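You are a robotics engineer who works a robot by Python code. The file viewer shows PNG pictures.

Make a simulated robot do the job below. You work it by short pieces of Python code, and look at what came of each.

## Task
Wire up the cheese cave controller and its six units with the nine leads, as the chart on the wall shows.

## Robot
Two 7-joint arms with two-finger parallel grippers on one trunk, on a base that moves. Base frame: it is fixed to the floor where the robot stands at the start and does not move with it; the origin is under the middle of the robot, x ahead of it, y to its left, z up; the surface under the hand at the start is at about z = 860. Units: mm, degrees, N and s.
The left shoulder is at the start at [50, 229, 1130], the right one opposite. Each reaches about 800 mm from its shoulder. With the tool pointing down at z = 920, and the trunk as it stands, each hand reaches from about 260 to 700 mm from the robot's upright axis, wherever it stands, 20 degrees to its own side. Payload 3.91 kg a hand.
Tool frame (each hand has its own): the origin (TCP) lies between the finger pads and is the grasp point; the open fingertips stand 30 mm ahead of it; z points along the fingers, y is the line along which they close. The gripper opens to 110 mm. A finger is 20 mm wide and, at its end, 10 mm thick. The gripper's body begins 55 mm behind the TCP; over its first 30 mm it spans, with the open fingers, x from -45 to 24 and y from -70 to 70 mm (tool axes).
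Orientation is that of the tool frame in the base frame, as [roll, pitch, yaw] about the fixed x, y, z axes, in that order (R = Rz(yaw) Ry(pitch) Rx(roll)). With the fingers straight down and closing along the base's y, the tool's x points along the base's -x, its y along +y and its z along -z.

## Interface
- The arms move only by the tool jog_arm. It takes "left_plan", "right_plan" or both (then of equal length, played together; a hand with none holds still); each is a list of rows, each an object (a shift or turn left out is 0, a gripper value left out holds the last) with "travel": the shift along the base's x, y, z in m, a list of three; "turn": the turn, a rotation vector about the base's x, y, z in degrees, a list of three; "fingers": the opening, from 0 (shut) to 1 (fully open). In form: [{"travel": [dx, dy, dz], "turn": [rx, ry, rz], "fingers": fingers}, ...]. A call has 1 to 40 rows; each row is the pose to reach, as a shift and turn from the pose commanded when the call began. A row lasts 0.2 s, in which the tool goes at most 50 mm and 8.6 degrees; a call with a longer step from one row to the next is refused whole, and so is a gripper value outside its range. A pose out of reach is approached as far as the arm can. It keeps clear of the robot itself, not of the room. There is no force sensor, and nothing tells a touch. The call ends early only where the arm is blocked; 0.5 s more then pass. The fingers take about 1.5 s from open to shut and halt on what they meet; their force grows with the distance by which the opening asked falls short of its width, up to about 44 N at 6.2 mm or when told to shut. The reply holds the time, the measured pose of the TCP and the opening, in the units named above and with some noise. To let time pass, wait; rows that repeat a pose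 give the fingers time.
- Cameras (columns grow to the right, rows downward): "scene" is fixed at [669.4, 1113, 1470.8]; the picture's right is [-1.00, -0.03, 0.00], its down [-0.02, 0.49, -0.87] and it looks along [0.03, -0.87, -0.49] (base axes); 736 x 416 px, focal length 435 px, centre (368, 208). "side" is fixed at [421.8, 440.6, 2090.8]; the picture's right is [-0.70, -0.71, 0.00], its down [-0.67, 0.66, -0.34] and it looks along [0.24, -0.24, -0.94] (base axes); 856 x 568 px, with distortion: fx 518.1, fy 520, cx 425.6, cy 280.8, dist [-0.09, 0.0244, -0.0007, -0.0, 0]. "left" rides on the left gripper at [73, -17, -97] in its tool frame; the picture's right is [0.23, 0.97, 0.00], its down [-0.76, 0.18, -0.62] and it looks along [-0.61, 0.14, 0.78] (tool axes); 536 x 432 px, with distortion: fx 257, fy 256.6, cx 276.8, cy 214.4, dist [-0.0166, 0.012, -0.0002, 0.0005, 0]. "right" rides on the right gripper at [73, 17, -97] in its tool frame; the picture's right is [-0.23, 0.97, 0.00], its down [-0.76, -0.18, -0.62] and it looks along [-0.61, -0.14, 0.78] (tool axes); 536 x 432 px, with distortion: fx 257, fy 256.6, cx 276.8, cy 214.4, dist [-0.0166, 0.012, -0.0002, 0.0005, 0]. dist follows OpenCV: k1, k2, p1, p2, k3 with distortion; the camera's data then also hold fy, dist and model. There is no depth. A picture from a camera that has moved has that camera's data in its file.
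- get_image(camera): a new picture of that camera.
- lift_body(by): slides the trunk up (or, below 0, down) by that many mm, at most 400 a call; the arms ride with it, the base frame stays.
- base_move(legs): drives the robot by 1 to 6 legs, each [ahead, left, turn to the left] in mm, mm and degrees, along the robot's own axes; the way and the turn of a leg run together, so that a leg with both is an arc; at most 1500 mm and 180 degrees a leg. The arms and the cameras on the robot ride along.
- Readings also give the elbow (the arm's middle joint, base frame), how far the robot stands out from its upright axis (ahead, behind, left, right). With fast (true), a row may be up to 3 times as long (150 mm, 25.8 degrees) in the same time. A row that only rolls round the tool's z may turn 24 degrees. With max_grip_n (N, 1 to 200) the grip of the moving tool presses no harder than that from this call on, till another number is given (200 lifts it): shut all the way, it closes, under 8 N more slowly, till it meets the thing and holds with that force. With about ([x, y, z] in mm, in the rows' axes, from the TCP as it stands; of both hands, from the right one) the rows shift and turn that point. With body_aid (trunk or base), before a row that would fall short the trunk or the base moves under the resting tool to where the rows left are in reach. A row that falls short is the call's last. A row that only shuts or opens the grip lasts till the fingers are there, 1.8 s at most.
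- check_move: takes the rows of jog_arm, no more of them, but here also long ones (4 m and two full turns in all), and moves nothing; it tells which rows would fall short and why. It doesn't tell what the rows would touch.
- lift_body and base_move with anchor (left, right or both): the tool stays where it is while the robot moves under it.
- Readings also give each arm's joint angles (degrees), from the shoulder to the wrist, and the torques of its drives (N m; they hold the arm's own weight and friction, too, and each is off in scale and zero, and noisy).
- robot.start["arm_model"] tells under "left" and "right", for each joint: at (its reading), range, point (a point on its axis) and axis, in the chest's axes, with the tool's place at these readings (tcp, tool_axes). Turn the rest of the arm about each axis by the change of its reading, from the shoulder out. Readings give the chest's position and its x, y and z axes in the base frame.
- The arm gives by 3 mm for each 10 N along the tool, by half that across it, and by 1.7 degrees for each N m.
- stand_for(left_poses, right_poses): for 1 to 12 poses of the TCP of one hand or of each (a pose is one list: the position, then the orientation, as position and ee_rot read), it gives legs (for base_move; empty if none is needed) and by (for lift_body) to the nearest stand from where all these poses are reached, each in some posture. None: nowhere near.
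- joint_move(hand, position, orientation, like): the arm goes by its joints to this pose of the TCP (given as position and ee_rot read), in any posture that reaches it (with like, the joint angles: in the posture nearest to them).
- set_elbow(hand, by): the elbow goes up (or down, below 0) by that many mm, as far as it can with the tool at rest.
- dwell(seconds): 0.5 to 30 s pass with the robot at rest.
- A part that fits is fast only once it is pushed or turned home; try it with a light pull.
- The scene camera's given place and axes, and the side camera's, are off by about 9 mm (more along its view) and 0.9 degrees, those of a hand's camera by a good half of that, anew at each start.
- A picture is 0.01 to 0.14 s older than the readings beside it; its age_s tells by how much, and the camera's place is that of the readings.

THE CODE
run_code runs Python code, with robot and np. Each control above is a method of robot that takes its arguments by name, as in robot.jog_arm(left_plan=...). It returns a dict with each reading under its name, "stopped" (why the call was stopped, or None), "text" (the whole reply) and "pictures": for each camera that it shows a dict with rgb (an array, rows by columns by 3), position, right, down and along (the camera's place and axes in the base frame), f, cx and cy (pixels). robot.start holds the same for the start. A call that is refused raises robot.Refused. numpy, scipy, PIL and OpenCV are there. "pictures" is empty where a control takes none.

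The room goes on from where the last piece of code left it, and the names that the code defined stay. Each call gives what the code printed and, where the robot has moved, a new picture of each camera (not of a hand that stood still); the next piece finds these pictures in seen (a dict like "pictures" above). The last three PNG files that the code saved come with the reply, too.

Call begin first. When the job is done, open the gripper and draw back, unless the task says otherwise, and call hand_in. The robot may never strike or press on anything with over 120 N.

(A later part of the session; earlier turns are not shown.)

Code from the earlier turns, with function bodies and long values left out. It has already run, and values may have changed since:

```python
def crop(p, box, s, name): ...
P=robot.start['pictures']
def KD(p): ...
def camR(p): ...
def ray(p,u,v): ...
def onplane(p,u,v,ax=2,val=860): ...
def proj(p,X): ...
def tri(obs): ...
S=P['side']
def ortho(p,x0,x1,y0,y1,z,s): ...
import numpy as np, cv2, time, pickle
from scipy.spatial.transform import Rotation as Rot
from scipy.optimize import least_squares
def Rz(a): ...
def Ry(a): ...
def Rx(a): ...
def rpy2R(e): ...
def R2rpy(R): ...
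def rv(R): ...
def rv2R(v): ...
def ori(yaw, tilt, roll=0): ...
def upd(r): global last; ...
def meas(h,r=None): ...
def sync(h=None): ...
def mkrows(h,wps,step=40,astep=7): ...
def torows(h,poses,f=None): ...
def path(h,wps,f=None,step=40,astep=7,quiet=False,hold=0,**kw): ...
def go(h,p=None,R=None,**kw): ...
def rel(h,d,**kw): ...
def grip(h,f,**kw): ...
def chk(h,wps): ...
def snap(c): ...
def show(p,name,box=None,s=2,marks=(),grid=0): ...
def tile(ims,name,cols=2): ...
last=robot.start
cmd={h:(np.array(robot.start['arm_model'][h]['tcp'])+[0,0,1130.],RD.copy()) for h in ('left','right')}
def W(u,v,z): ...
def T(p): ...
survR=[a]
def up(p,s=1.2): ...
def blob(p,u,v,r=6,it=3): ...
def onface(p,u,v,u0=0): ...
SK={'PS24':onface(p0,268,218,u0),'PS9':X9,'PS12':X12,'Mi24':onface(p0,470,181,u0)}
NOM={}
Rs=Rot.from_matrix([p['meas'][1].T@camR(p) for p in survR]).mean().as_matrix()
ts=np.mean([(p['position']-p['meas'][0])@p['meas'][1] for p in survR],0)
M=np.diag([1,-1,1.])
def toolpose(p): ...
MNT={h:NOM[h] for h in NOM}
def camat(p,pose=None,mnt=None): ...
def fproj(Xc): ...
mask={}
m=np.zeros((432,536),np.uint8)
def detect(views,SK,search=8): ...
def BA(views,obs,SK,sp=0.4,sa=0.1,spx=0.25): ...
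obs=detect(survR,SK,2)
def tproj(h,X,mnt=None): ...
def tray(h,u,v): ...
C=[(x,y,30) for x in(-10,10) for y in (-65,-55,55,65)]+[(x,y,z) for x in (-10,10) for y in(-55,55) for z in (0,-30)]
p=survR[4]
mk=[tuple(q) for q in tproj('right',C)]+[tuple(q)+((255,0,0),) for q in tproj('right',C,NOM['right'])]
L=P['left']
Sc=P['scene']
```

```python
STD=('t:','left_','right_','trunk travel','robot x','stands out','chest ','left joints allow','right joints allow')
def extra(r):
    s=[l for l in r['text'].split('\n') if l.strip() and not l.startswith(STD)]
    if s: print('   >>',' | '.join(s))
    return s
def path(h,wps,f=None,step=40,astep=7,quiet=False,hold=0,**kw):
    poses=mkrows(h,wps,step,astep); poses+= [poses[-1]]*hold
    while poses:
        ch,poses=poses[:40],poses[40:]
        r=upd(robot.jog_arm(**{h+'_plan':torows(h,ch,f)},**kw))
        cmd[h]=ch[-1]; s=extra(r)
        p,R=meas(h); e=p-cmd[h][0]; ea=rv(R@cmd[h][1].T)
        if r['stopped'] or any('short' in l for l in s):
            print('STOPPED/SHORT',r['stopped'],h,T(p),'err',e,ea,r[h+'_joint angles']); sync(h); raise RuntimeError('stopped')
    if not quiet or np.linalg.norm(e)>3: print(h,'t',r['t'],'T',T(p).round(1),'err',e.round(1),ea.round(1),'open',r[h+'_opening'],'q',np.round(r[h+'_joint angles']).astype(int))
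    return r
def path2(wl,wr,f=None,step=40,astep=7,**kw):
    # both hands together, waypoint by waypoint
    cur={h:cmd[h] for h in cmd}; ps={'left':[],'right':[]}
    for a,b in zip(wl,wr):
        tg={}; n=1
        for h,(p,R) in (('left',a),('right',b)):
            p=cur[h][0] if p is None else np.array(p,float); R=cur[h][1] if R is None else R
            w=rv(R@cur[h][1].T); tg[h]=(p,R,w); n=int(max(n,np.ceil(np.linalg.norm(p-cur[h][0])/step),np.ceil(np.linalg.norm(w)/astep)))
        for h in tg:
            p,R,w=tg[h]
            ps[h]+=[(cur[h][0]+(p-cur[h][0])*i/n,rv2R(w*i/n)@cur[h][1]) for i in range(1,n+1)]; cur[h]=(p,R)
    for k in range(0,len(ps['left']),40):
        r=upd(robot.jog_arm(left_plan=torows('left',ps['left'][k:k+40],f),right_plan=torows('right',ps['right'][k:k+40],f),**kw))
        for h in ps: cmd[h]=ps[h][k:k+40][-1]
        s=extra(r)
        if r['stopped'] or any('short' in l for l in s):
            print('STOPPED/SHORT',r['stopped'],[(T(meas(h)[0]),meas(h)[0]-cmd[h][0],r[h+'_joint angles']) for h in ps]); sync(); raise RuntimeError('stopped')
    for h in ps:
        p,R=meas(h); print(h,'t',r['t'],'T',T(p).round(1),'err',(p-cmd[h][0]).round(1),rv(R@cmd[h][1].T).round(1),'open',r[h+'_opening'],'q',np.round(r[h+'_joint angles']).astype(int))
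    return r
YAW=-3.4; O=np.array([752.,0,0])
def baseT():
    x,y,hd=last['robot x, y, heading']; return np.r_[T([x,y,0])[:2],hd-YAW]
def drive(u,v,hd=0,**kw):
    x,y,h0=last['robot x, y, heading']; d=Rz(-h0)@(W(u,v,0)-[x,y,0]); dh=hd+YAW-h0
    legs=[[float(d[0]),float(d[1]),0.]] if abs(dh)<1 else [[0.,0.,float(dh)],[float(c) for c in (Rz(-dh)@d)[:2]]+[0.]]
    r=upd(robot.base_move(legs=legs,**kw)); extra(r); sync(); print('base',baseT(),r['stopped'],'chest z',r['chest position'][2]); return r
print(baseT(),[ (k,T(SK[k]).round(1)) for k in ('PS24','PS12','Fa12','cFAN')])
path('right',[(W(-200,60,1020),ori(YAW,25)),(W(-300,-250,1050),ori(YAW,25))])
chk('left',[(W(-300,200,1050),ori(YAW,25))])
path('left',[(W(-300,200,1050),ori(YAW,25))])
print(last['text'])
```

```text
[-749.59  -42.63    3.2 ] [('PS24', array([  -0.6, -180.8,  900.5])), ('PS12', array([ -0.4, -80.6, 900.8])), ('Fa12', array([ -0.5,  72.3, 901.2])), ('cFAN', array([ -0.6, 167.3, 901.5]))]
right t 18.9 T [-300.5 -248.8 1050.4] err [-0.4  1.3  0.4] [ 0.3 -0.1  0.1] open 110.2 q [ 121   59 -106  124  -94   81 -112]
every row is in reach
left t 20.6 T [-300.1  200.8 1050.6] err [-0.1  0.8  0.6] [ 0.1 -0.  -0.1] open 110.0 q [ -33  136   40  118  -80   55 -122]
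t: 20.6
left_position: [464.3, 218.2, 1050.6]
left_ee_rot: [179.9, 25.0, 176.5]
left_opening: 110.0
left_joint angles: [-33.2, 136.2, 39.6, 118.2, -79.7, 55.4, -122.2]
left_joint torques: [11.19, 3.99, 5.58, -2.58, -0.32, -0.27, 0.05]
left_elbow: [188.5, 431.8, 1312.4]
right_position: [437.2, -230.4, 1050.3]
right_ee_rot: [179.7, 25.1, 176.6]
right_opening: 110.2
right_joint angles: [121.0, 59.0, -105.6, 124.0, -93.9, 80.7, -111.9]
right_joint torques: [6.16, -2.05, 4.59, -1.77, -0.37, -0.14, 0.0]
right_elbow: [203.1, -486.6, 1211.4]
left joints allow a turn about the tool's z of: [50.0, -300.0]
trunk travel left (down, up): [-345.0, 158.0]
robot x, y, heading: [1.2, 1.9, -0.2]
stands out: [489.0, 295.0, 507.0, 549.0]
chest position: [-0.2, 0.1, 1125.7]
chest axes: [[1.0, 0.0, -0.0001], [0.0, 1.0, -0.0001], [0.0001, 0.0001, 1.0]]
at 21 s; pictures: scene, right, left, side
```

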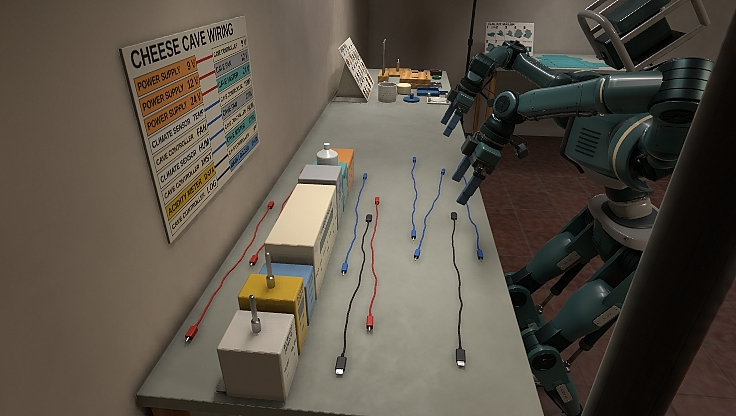

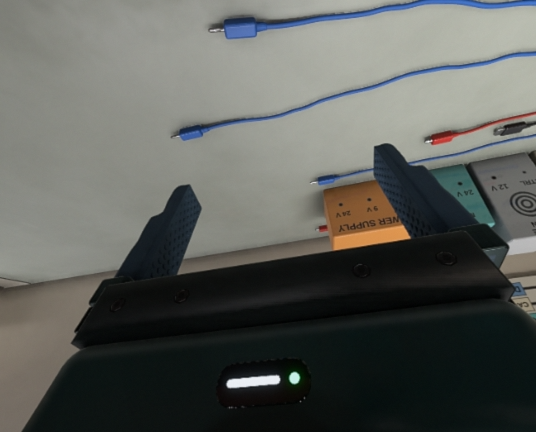

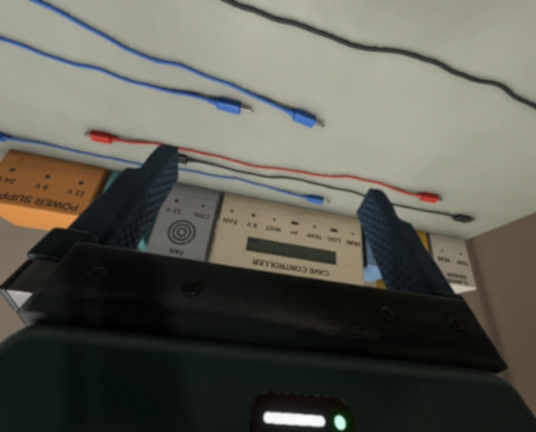

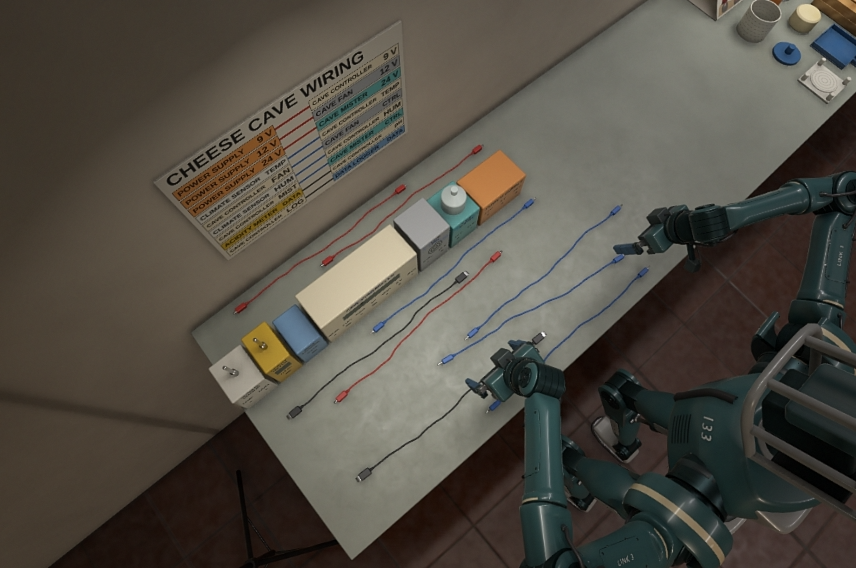

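```python
AM=robot.start['arm_model']
def rotax(a,th):
    a=a/np.linalg.norm(a); K=np.array([[0,-a[2],a[1]],[a[2],0,-a[0]],[-a[1],a[0],0]]); th=np.radians(th)
    return np.eye(3)+np.sin(th)*K+(1-np.cos(th))*K@K
def fk(h,q,full=False):
    m=AM[h]; R=np.eye(3); t=np.zeros(3); pts=[]
    for i in range(7):
        a=np.array(m['axis'][i]); c=np.array(m['point'][i]); pts.append(R@c+t)
        Ri=rotax(a,q[i]-m['at'][i]); t=R@(c-Ri@c)+t; R=R@Ri
    p=R@np.array(m['tcp'])+t; Rt=R@np.array(m['tool_axes']).T
    return (p,Rt,np.array(pts)) if full else (p,Rt)
for h in ('left','right'):
    p,R=fk(h,last[h+'_joint angles']); print(h,p+last['chest position'],R2rpy(R))
q=last['right_joint angles']; p,R,pts=fk('left',q,True); print(p,R2rpy(R),pts[3])
def ik(h,p,R,q0,w=0.02):
    lo,hi=np.array(AM[h]['range']).T
    def res(q):
        a,B=fk(h,q); return np.r_[a-p,3*rv(B@R.T),w*(q-q0)]
    s=least_squares(res,np.clip(q0,lo+3,hi-3),bounds=(lo+2,hi-2)); return s.x,np.linalg.norm(s.fun[:6])
print(ik('left',cmd['left'][0]-last['chest position'],cmd['left'][1],np.array(q)))
```

```text
left [ 463.53  218.1  1050.08] [179.88  24.88 176.55]
right [ 437.3  -230.28 1050.24] [179.77  25.1  176.56]
[437.52 230.36 -75.46] [-179.77   25.09 -176.55] [203.83 484.78  86.02]
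(array([ 118.87,   55.56, -105.16,  118.11,  -93.04,   77.16, -120.6 ]), np.float64(0.0023857265227950138))
at 21 s; pictures: none, as the robot has not moved
```

```python
def jmove(h,p,R,like):
    r=upd(robot.joint_move(hand=h,position=[float(x) for x in p],orientation=[float(x) for x in R2rpy(R)],like=[float(x) for x in like])); extra(r)
    cmd[h]=(np.array(p,float),R); print(h,T(meas(h)[0]),meas(h)[0]-p,r[h+'_joint angles'],r['stopped']); return r
jmove('left',W(-300,200,1080),ori(YAW,25),[119,56,-105,118,-93,77,-121])
drive(-750,330)
r=drive(-650,330)
print(r['text'])
```

```text
left [-300.73  198.92 1081.6 ] [-0.79 -1.04  1.6 ] [119.6, 55.1, -100.6, 115.8, -89.8, 81.5, -122.4] None
base [-749.7   325.11   -0.2 ] None chest z 1126.4
base [-650.3   329.81    0.2 ] None chest z 1126.2
t: 31.6
left_position: [597.4, 558.9, 1079.8]
left_ee_rot: [-179.8, 25.0, 173.5]
left_opening: 110.0
left_joint angles: [119.5, 55.1, -100.5, 115.9, -89.8, 81.5, -122.4]
left_joint torques: [11.18, -2.4, 6.53, -1.81, -0.32, -0.23, 0.04]
left_elbow: [367.1, 827.7, 1219.3]
right_position: [544.9, 114.4, 1049.3]
right_ee_rot: [179.8, 25.0, 173.3]
right_opening: 110.2
right_joint angles: [121.7, 58.9, -106.6, 124.0, -93.8, 80.2, -111.8]
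right_joint torques: [6.35, -2.15, 4.58, -1.86, -0.36, -0.15, -0.02]
right_elbow: [298.5, -126.0, 1215.4]
trunk travel left (down, up): [-346.0, 157.0]
robot x, y, heading: [122.4, 367.8, -3.2]
stands out: [490.0, 295.0, 536.0, 549.0]
chest position: [122.0, 370.3, 1126.2]
chest axes: [[0.9984, -0.057, -0.0005], [0.057, 0.9984, -0.0001], [0.0005, 0.0001, 1.0]]
at 32 s; pictures: scene, right, left, side
```

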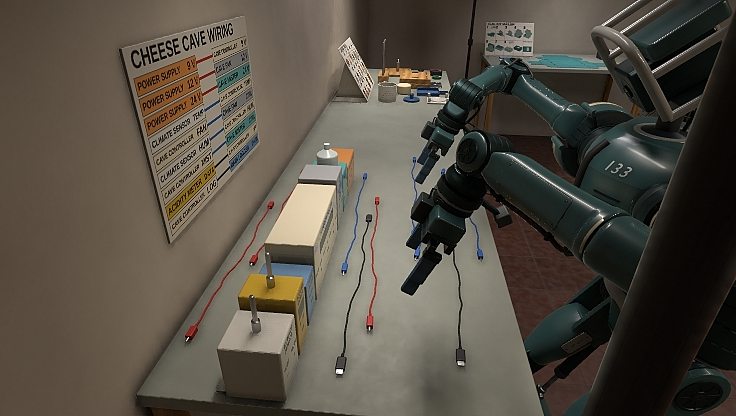

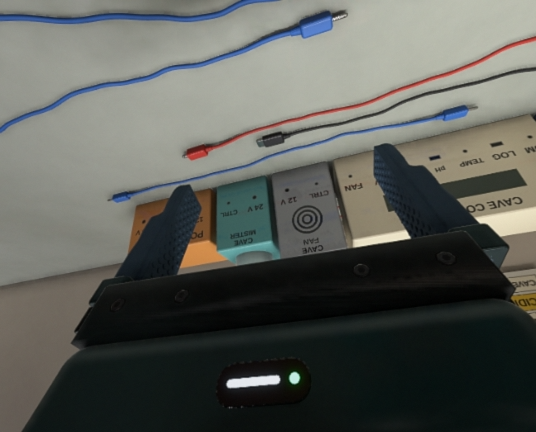

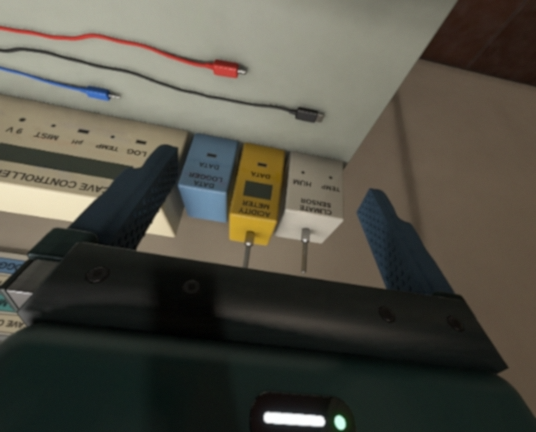

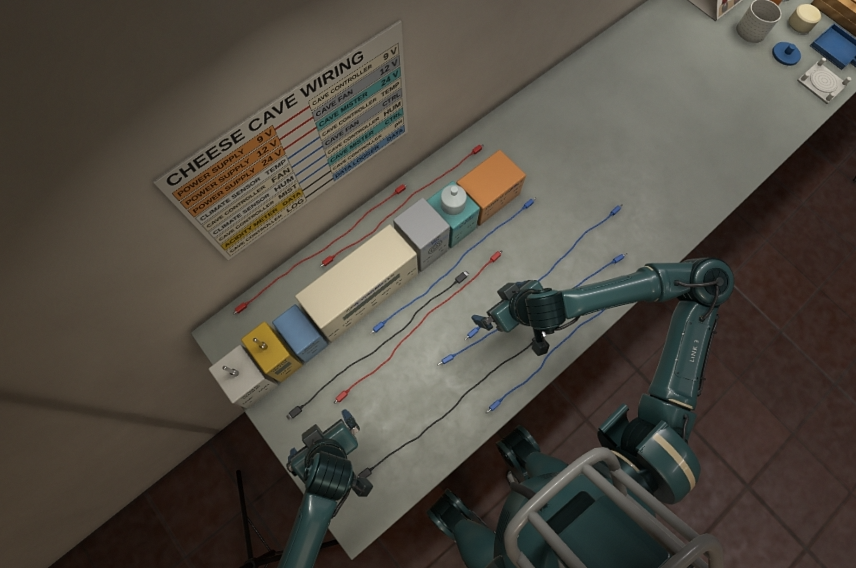

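```python
print('tripod feet',onplane(S,239,471,2,0),onplane(S,335,541,2,0),'hub',onplane(S,254,556,2,250),onplane(S,254,556,2,400))
for uv in [(583,415),(680,415),(736,12),(736,290)]:
    o,d=ray(Sc,*uv); print(uv,[ (o+d*s).round() for s in (150,250,400)])
survL=[snap('left')]
views=[(-70,560,930,0,30,0),(-100,600,935,-25,30,0),(-120,640,940,-50,25,0),(-100,500,935,25,30,0),(-120,460,940,45,25,0),(-90,540,1000,0,0,0),(-100,520,960,0,20,20),(-100,520,960,0,20,-20),(-60,470,920,0,35,0),(-60,380,920,0,30,0),(-80,360,930,-25,30,0)]
for u,v,z,yw,ti,ro in views:
    go('left',W(u,v,z),ori(YAW+yw,ti,ro),hold=1); survL.append(snap('left'))
tile([up(p) for p in survL[:6]],'a.png',3); tile([up(p) for p in survL[6:]],'b.png',3)
```

```text
tripod feet [910.92 972.52   0.  ] [466.44 869.4    0.  ] hub [ 610.55 1041.7   250.  ] [595.17 992.72 400.  ]
(583, 415) [array([ 611., 1032., 1359.]), array([ 572.,  977., 1285.]), array([ 513.,  896., 1173.])]
(680, 415) [array([ 590., 1037., 1368.]), array([ 538.,  987., 1300.]), array([ 458.,  911., 1197.])]
(736, 12) [array([ 582.,  992., 1461.]), array([ 523.,  911., 1454.]), array([ 436.,  790., 1444.])]
(736, 290) [array([ 576., 1021., 1397.]), array([ 514.,  960., 1348.]), array([ 421.,  868., 1274.])]
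left t 33.3 T [-69.4 560.1 931. ] err [0.6 0.  1. ] [ 0.2 -0.1  0. ] open 110.0 q [ 100   45 -110   96 -110   59 -121]
left t 34.4 T [-99.8 600.  937.1] err [0.2 0.  2.1] [ 0.  -0.3 -0.2] open 110.0 q [ 100   59 -108  100  -96   51 -161]
   >> left hand out of reach, approached as far as the arm can: row 2 (row 2: joint 7 at its end (1 is at the shoulder); short by 11.0 mm and 7.0 degrees)
STOPPED/SHORT None left [-106.42  610.96  936.8 ] err [ 11.83 -29.79  -3.2 ] [-2.45 -2.66 18.84] [99.8, 60.1, -106.7, 98.1, -89.9, 52.7, -172.8]
Traceback (most recent call last):
  File "code14", line 8, in <module>
    go('left',W(u,v,z),ori(YAW+yw,ti,ro),hold=1); survL.append(snap('left'))
    ~~^^^^^^^^^^^^^^^^^^^^^^^^^^^^^^^^^^^^^^^^^^
  File "code11", line 15, in path
    print('STOPPED/SHORT',r['stopped'],h,T(p),'err',e,ea,r[h+'_joint angles']); sync(h); raise RuntimeError('stopped')
                                                                                         ^^^^^^^^^^^^^^^^^^^^^^^^^^^^^
RuntimeError: stopped
at 35 s; pictures: scene, left, side
```

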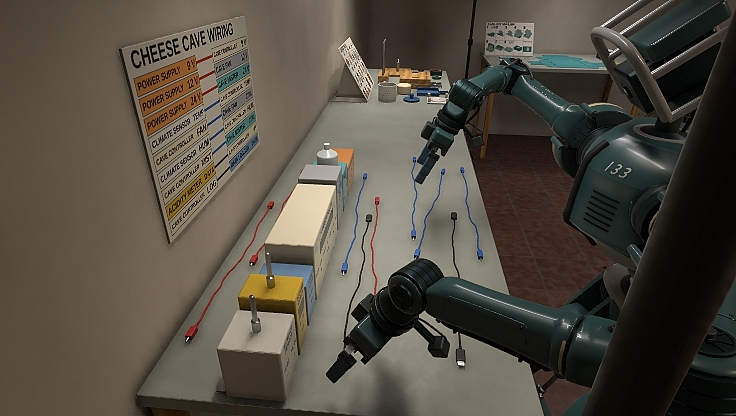

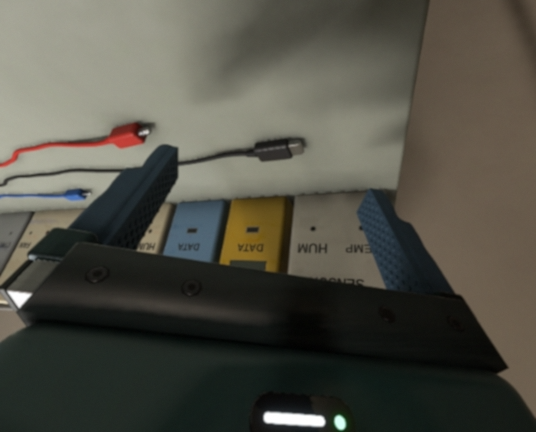

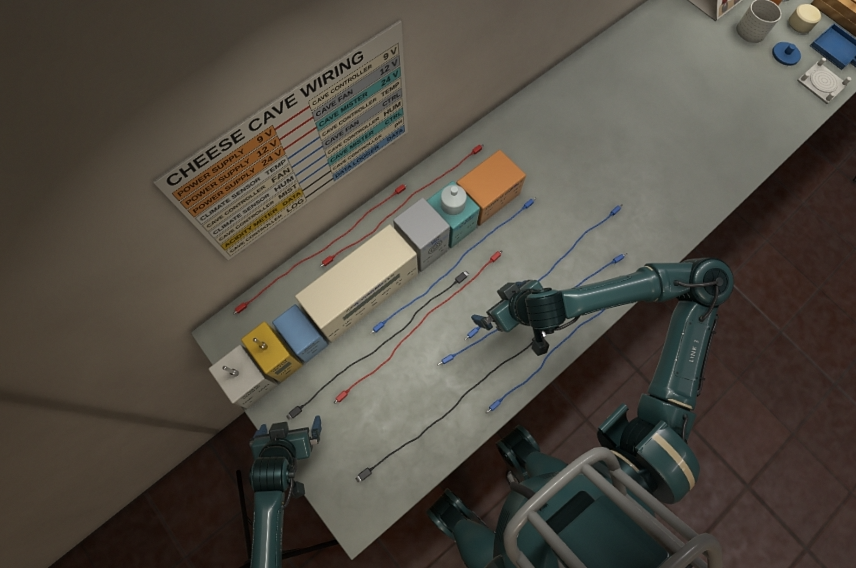

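```python
survL.append(snap('left'))
views=[(-100,500,935,25,30,0),(-120,460,940,50,25,0),(-90,540,1000,0,0,0),(-100,520,960,0,20,20),(-100,520,960,0,20,-20),(-60,470,920,0,35,0),(-60,380,920,0,30,0),(-110,330,940,45,30,0)]
for u,v,z,yw,ti,ro in views:
    go('left',W(u,v,z),ori(YAW+yw,ti,ro),hold=1); survL.append(snap('left'))
go('left',W(-200,560,1050),ori(YAW,25))
survR2=[]
views=[(-70,130,925,0,30,0),(-70,230,925,0,30,0),(-110,260,935,-45,30,0),(-120,330,940,-60,25,0),(-90,280,1000,0,0,0),(-70,330,925,10,35,0),(-90,400,930,15,30,0)]
for u,v,z,yw,ti,ro in views:
    go('right',W(u,v,z),ori(YAW+yw,ti,ro),hold=1); survR2.append(snap('right'))
tile([up(p) for p in survL[:6]],'a.png',3); tile([up(p) for p in survL[6:]],'b.png',3); tile([up(p) for p in survR2[1:]],'c.png',3)
```

```text
left t 37.5 T [-99.3 500.3 934.6] err [ 0.7  0.2 -0.4] [-0.  -0.   0.4] open 110.0 q [ 100   33 -108   98 -114   78  -84]
left t 38.9 T [-118.3  460.6  940.6] err [1.7 0.5 0.6] [-0.1 -0.1 -0.1] open 110.0 q [  99   22 -105   90 -104   90  -62]
left t 40.9 T [-88.2 540.8 999.5] err [ 1.8  0.7 -0.5] [ 0.3 -0.2  0. ] open 110.0 q [ 100   33  -95   72  -83   93 -141]
left t 42.5 T [-99.4 519.7 959.8] err [ 0.6 -0.3 -0.2] [ 0.3 -0.2  0. ] open 110.0 q [ 101   31 -106   93 -108   87 -121]
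left t 44.3 T [-99.3 518.3 959. ] err [ 0.6 -1.7 -1. ] [ 0.2 -0.2  0.4] open 110.0 q [  92   49  -93   96  -92   60 -129]
left t 45.6 T [-57.8 470.8 919.4] err [ 2.2  0.7 -0.6] [ 0.2 -0.1  0.1] open 110.0 q [  91   33 -102   94 -123   64 -109]
left t 46.7 T [-58.4 381.3 921. ] err [1.7 1.2 1. ] [ 0.2 -0.2  0.3] open 110.0 q [  91   18 -100   82 -117   70 -108]
left t 48.7 T [-108.5  328.8  940.5] err [ 1.4 -1.2  0.5] [ 0.1 -0.1  0.3] open 110.0 q [  92   -1  -97   71 -113   97  -64]
left t 50.5 T [-198.1  560.6 1050.2] err [1.9 0.5 0.2] [-0.  -0.3 -0. ] open 110.0 q [ 104   59  -88  121  -99   87 -118]
right t 52.0 T [-70.4 129.3 924.8] err [-0.4 -0.7 -0.2] [ 0.1 -0.1  0.1] open 110.2 q [ 100   41 -112   96 -111   58 -116]
right t 53.1 T [-71.4 229.1 925.3] err [-1.5 -0.8  0.3] [ 0.2 -0.2  0. ] open 110.2 q [ 100   26 -111   91 -111   62 -106]
right t 54.9 T [-109.   258.5  935.4] err [ 0.9 -1.6  0.4] [-0.  -0.3 -0.2] open 110.2 q [  99   11 -108   84 -106   89  -61]
right t 56.2 T [-119.2  329.7  940.5] err [ 0.8 -0.3  0.5] [-0.1  0.   0.1] open 110.2 q [  96   -2 -104   67  -98   95  -52]
right t 58.6 T [-89.6 280.9 999.1] err [ 0.4  0.9 -0.9] [ 0.2 -0.1  0.1] open 110.2 q [  98   12  -91   62  -84   93 -130]
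right t 60.4 T [-70.2 330.3 925.1] err [-0.2  0.3  0.1] [-0.1 -0.  -0.2] open 110.2 q [  92   15 -102   86 -121   64 -109]
right t 61.2 T [-89.9 400.6 931.3] err [0.1 0.6 1.3] [0.2 0.  0.1] open 110.2 q [  92    4  -99   78 -113   67 -115]
at 61 s; pictures: scene, right, left, side, a.png, b.png, c.png
```

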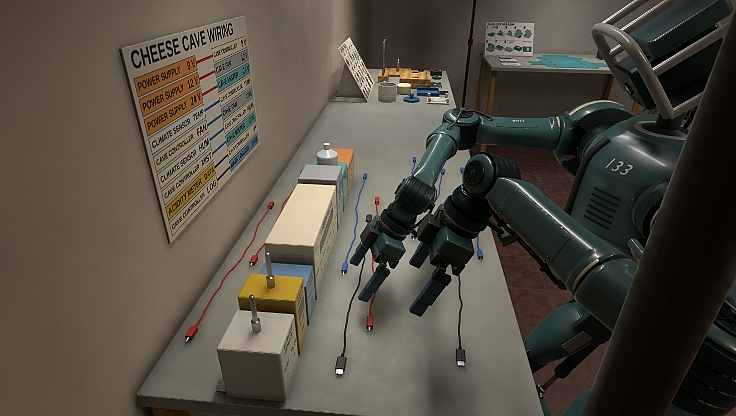

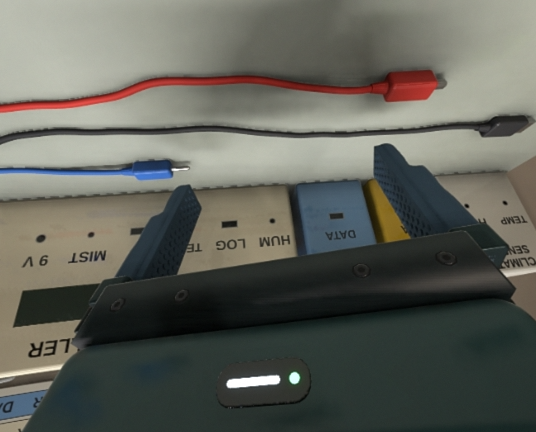

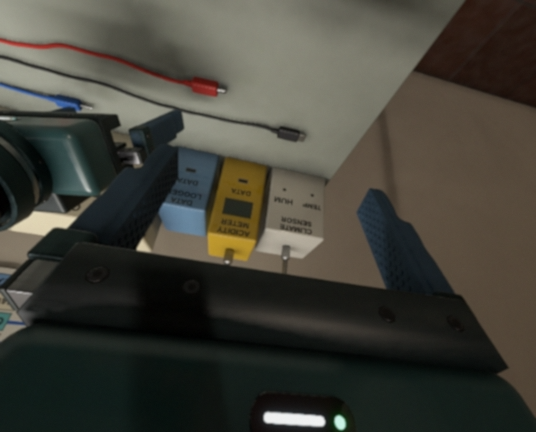

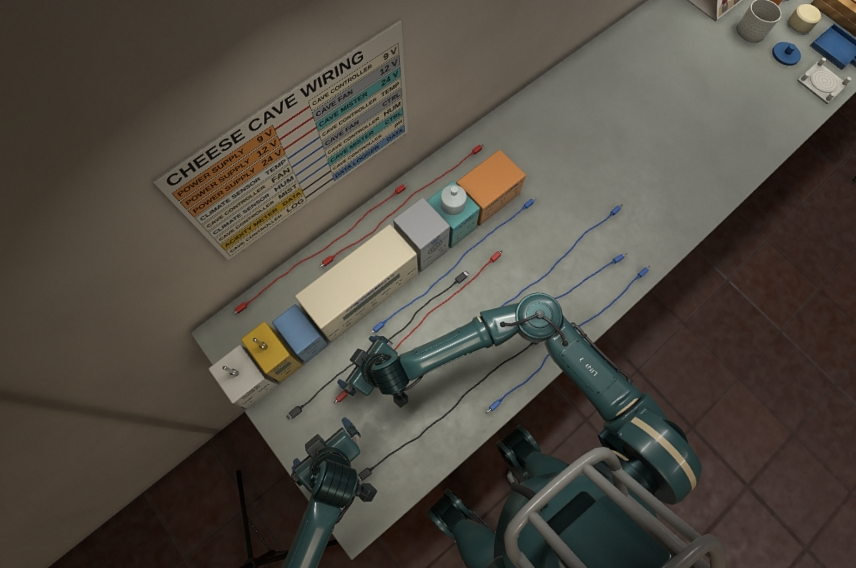

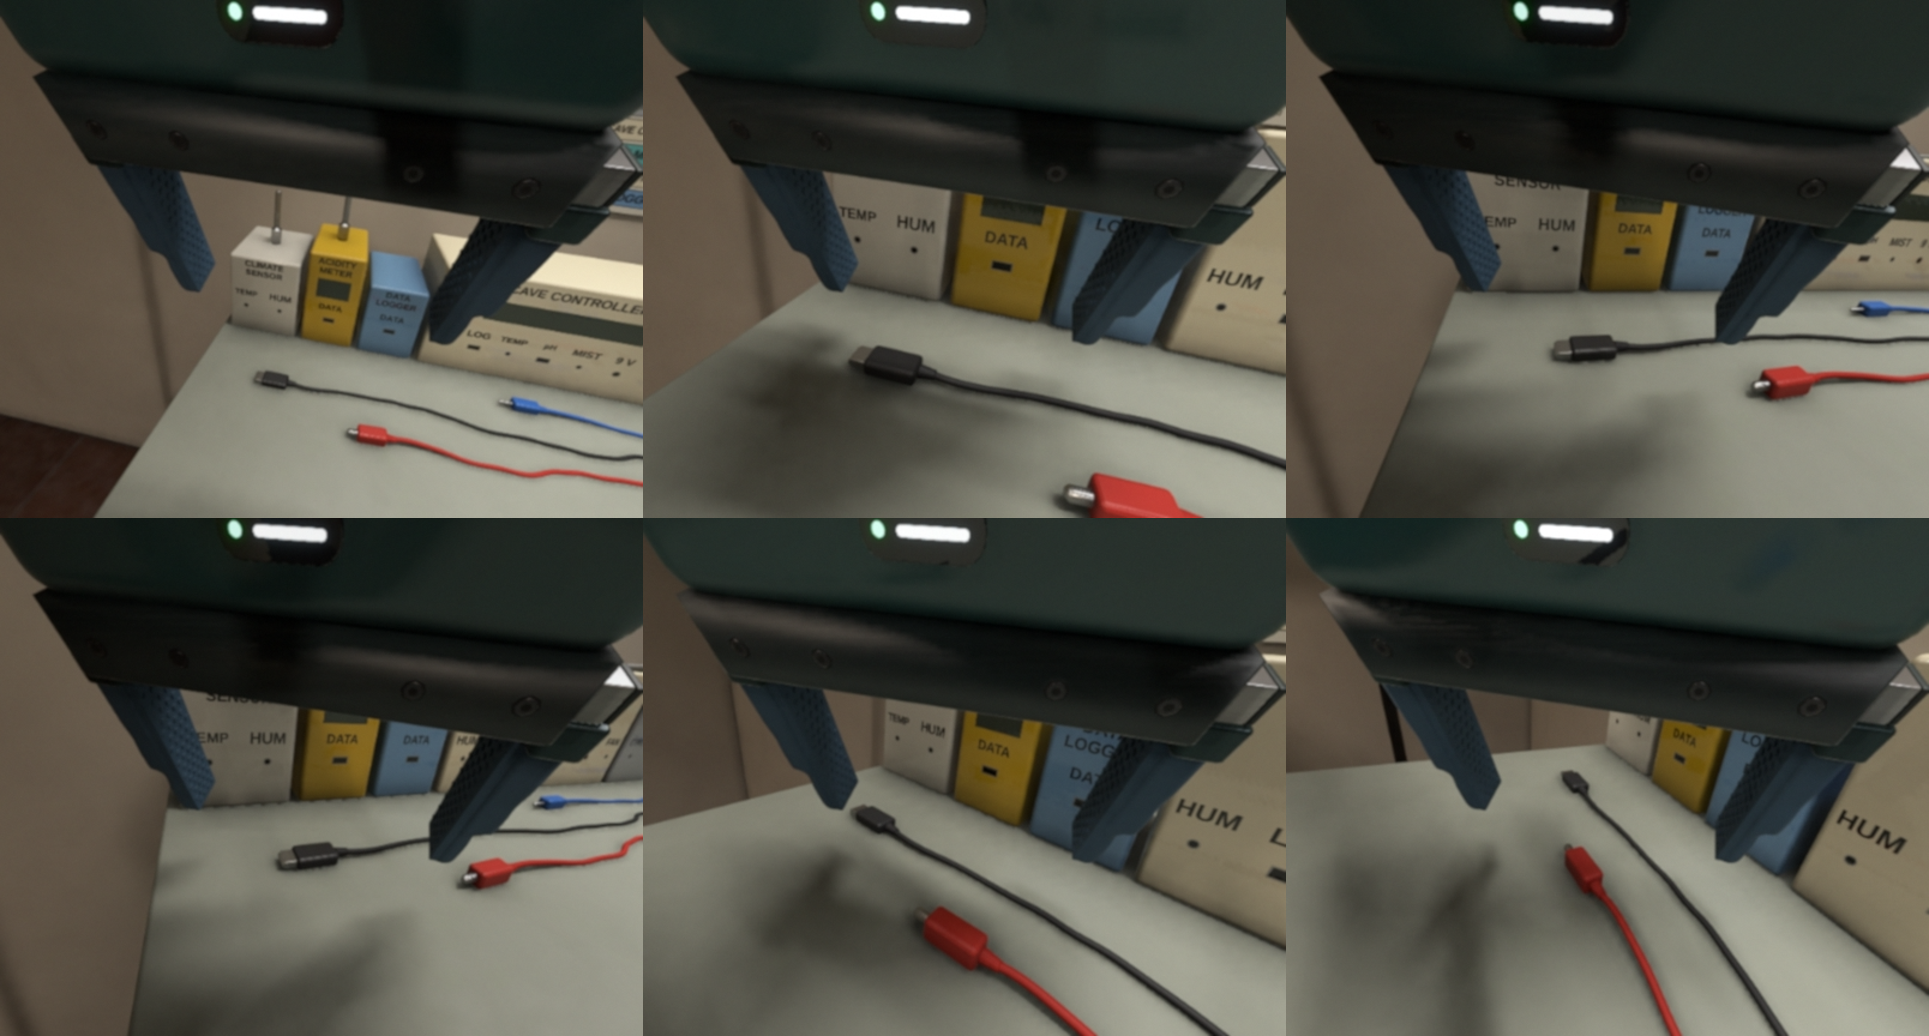

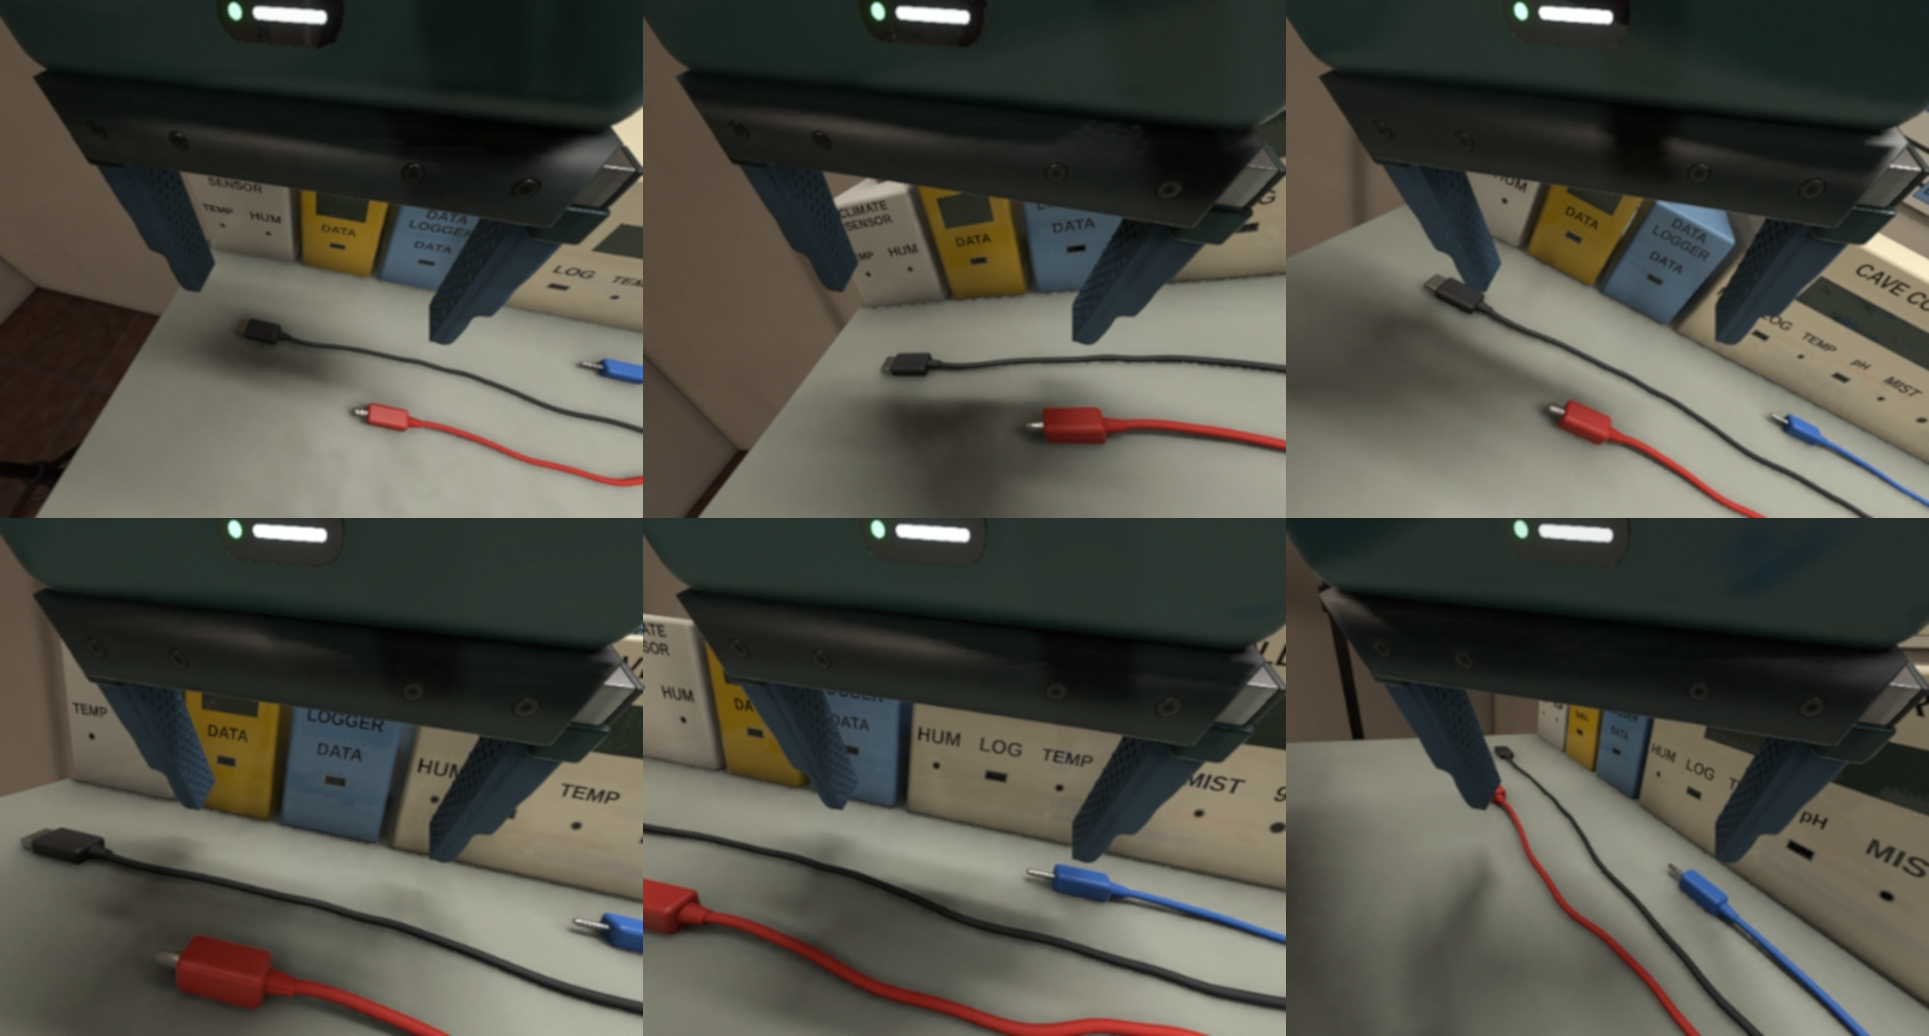

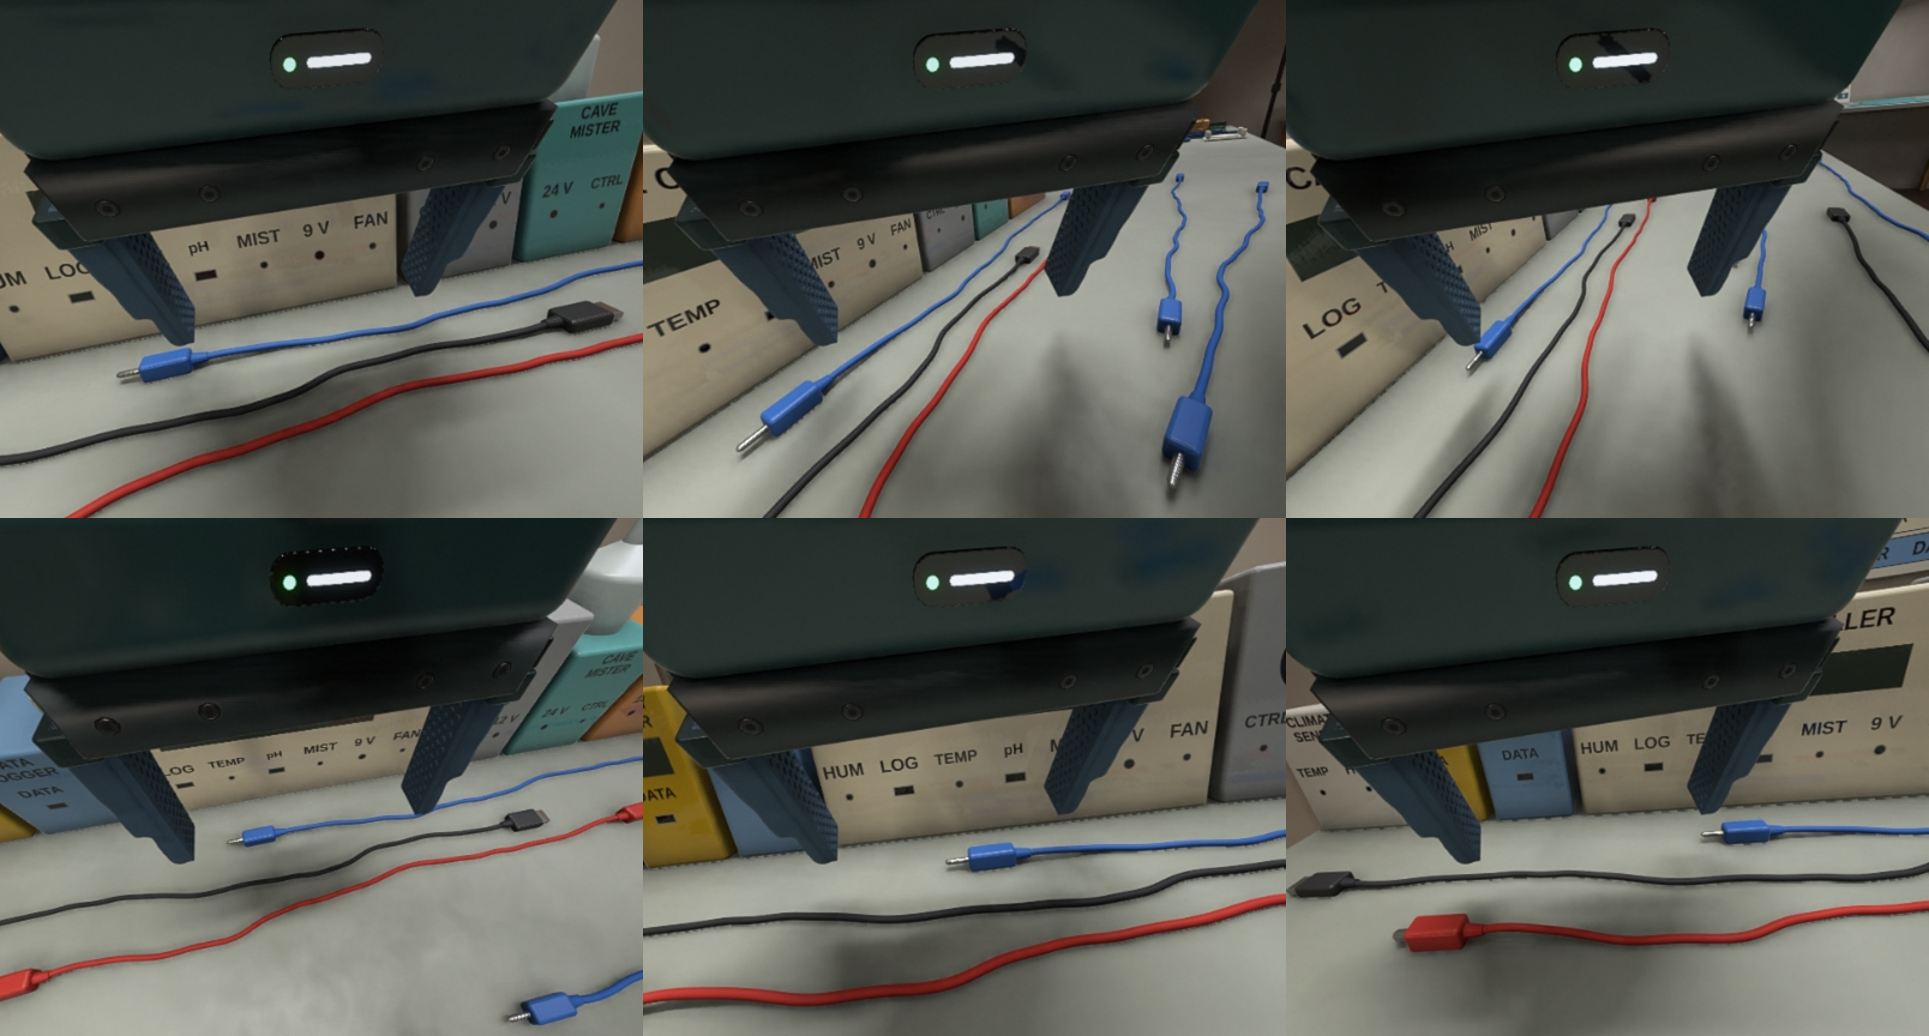

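```python
m=np.zeros((432,536),np.uint8)
cv2.fillPoly(m,[np.array([(0,432),(0,285),(30,250),(52,228),(72,226),(125,168),(142,166),(160,144),(179,146),(179,182),(137,250),(386,286),(357,211),(370,188),(386,190),(398,216),(415,227),(458,293),(510,370),(536,400),(536,432)])],1)
mask['left']=cv2.dilate(m,np.ones((9,9),np.uint8))
for k,v in dict(c9=207.3,cMIST=247.3,cpH=287.3,cTEMP=327.3,cLOG=367.3,cHUM=407.3).items(): SK[k]=W(-0.5,v,901)
q=camat(survL[0])
for k,uv in dict(Log=(211,155),Acid=(262,164),sHUM=(303,172),sTEMP=(330,177)).items(): SK[k]=onface(q,*uv,0); print(k,T(SK[k]))
for k in ('Log','Acid','sHUM','sTEMP'): SK[k][2]=901
allv=survR+survR2+survL
obs=detect(allv,SK,5); e=BA(allv,obs,SK)
obs=detect(allv,SK,2); e=BA(allv,obs,SK)
path2([(W(-150,560,980),ori(YAW,25))],[(W(-150,130,980),ori(YAW,25))])
fing={'left':[],'right':[]}
for f in (110,80,50,24,10):
    r=upd(robot.jog_arm(left_plan=[{'fingers':f/110}]*2,right_plan=[{'fingers':f/110}]*2))
    for h in fing: fing[h].append(snap(h))
    print(f,r['left_opening'],r['right_opening'])
tile([show(p,None,(150,120,430,240),3) for h in fing for p in fing[h]],'a.png',2)
```

```text
Log [  0.   467.34 911.17]
Acid [  0.   539.31 911.25]
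sHUM [  0.   599.05 912.59]
sTEMP [  0.   639.3  912.99]
left mount delta [ 4.81 -0.26 -4.06 -0.11  0.09 -0.24] sd [0.56 0.66 0.65 0.1  0.09 0.09]
right mount delta [  5.69  -1.58 -10.98  -0.1    0.27  -0.27] sd [0.51 0.42 0.6  0.05 0.1  0.05]
PS24 [  -0.27 -181.41  900.69] sd [0.57 0.44 0.66] n 8
PS9 [   0.36 -131.43  900.65] sd [0.49 0.41 0.63] n 9
PS12 [  1.13 -81.44 900.57] sd [0.46 0.4  0.62] n 9
Mi24 [  2.46  19.47 900.48] sd [0.43 0.42 0.6 ] n 6
MiC [  1.92 -24.57 900.44] sd [0.43 0.4  0.61] n 8
Fa12 [  3.21  72.41 900.36] sd [0.4  0.42 0.59] n 7
FaC [  3.92 118.44 900.29] sd [0.36 0.43 0.6 ] n 8
cFAN [  4.73 169.03 900.22] sd [0.35 0.42 0.6 ] n 9
c9 [  5.27 208.26 900.24] sd [0.38 0.44 0.61] n 8
cMIST [  5.59 247.58 900.32] sd [0.38 0.41 0.62] n 8
cLOG [  7.34 365.06 900.35] sd [0.37 0.37 0.61] n 9
cHUM [  8.73 404.67 900.11] sd [0.51 0.37 0.63] n 6
cpH [  6.19 286.59 900.27] sd [0.36 0.4  0.61] n 7
cTEMP [  6.52 325.8  900.44] sd [0.36 0.39 0.6 ] n 7
Log [  8.36 465.71 900.66] sd [0.38 0.41 0.62] n 8
Acid [  9.37 540.96 900.64] sd [0.41 0.43 0.64] n 10
sHUM [ 10.28 603.94 900.61] sd [0.51 0.45 0.67] n 8
sTEMP [ 11.08 648.32 900.51] sd [1.62 1.47 0.96] n 3
rms px 0.08855014140162092 max 0.28319077699157447 pose rms [0.35 0.43 0.43 0.05 0.04 0.13]
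left mount delta [ 4.79  0.05 -3.98 -0.04  0.1  -0.18] sd [0.5  0.54 0.57 0.08 0.09 0.07]
right mount delta [  5.68  -1.58 -10.96  -0.08   0.27  -0.26] sd [0.48 0.4  0.56 0.05 0.09 0.05]
PS24 [  -0.36 -181.45  900.73] sd [0.56 0.43 0.61] n 8
PS9 [   0.28 -131.49  900.69] sd [0.49 0.4  0.59] n 9
PS12 [  1.08 -81.52 900.59] sd [0.45 0.39 0.58] n 9
Mi24 [  2.47  19.38 900.49] sd [0.42 0.4  0.56] n 6
MiC [  1.91 -24.64 900.43] sd [0.44 0.39 0.56] n 8
Fa12 [  3.25  72.33 900.35] sd [0.38 0.4  0.54] n 8
FaC [  3.94 118.34 900.29] sd [0.35 0.41 0.54] n 9
cFAN [  4.72 168.93 900.23] sd [0.33 0.4  0.54] n 11
c9 [  5.34 208.14 900.23] sd [0.36 0.41 0.55] n 8
cMIST [  5.7  247.46 900.3 ] sd [0.36 0.39 0.55] n 9
cLOG [  7.55 365.01 900.29] sd [0.33 0.35 0.54] n 9
cHUM [  8.52 404.59 900.13] sd [0.38 0.35 0.55] n 9
cpH [  6.32 286.5  900.24] sd [0.34 0.38 0.54] n 7
cTEMP [  6.7  325.77 900.36] sd [0.33 0.37 0.53] n 9
Log [  8.68 465.69 900.54] sd [0.35 0.37 0.55] n 9
Acid [  9.64 541.01 900.54] sd [0.39 0.4  0.57] n 10
sHUM [ 10.62 604.04 900.52] sd [0.44 0.42 0.59] n 11
sTEMP [ 11.3  648.22 900.49] sd [0.59 0.59 0.65] n 7
rms px 0.08744810583416261 max 0.2856863121484139 pose rms [0.37 0.44 0.46 0.05 0.05 0.13]
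left t 63.3 T [-149.   560.3  980.4] err [1.  0.2 0.4] [ 0.2 -0.2  0.2] open 110.0 q [  95   55  -92  112 -109   78 -120]
right t 63.3 T [-150.7  130.7  978.9] err [-0.7  0.7 -1.1] [ 0.2 -0.4 -0.1] open 110.2 q [ 101   51 -100  113 -107   75 -115]
110 110.0 110.2
80 80.1 80.2
50 50.1 49.9
24 24.0 23.9
10 9.9 10.0
at 68 s; pictures: scene, right, left, side, a.png
```

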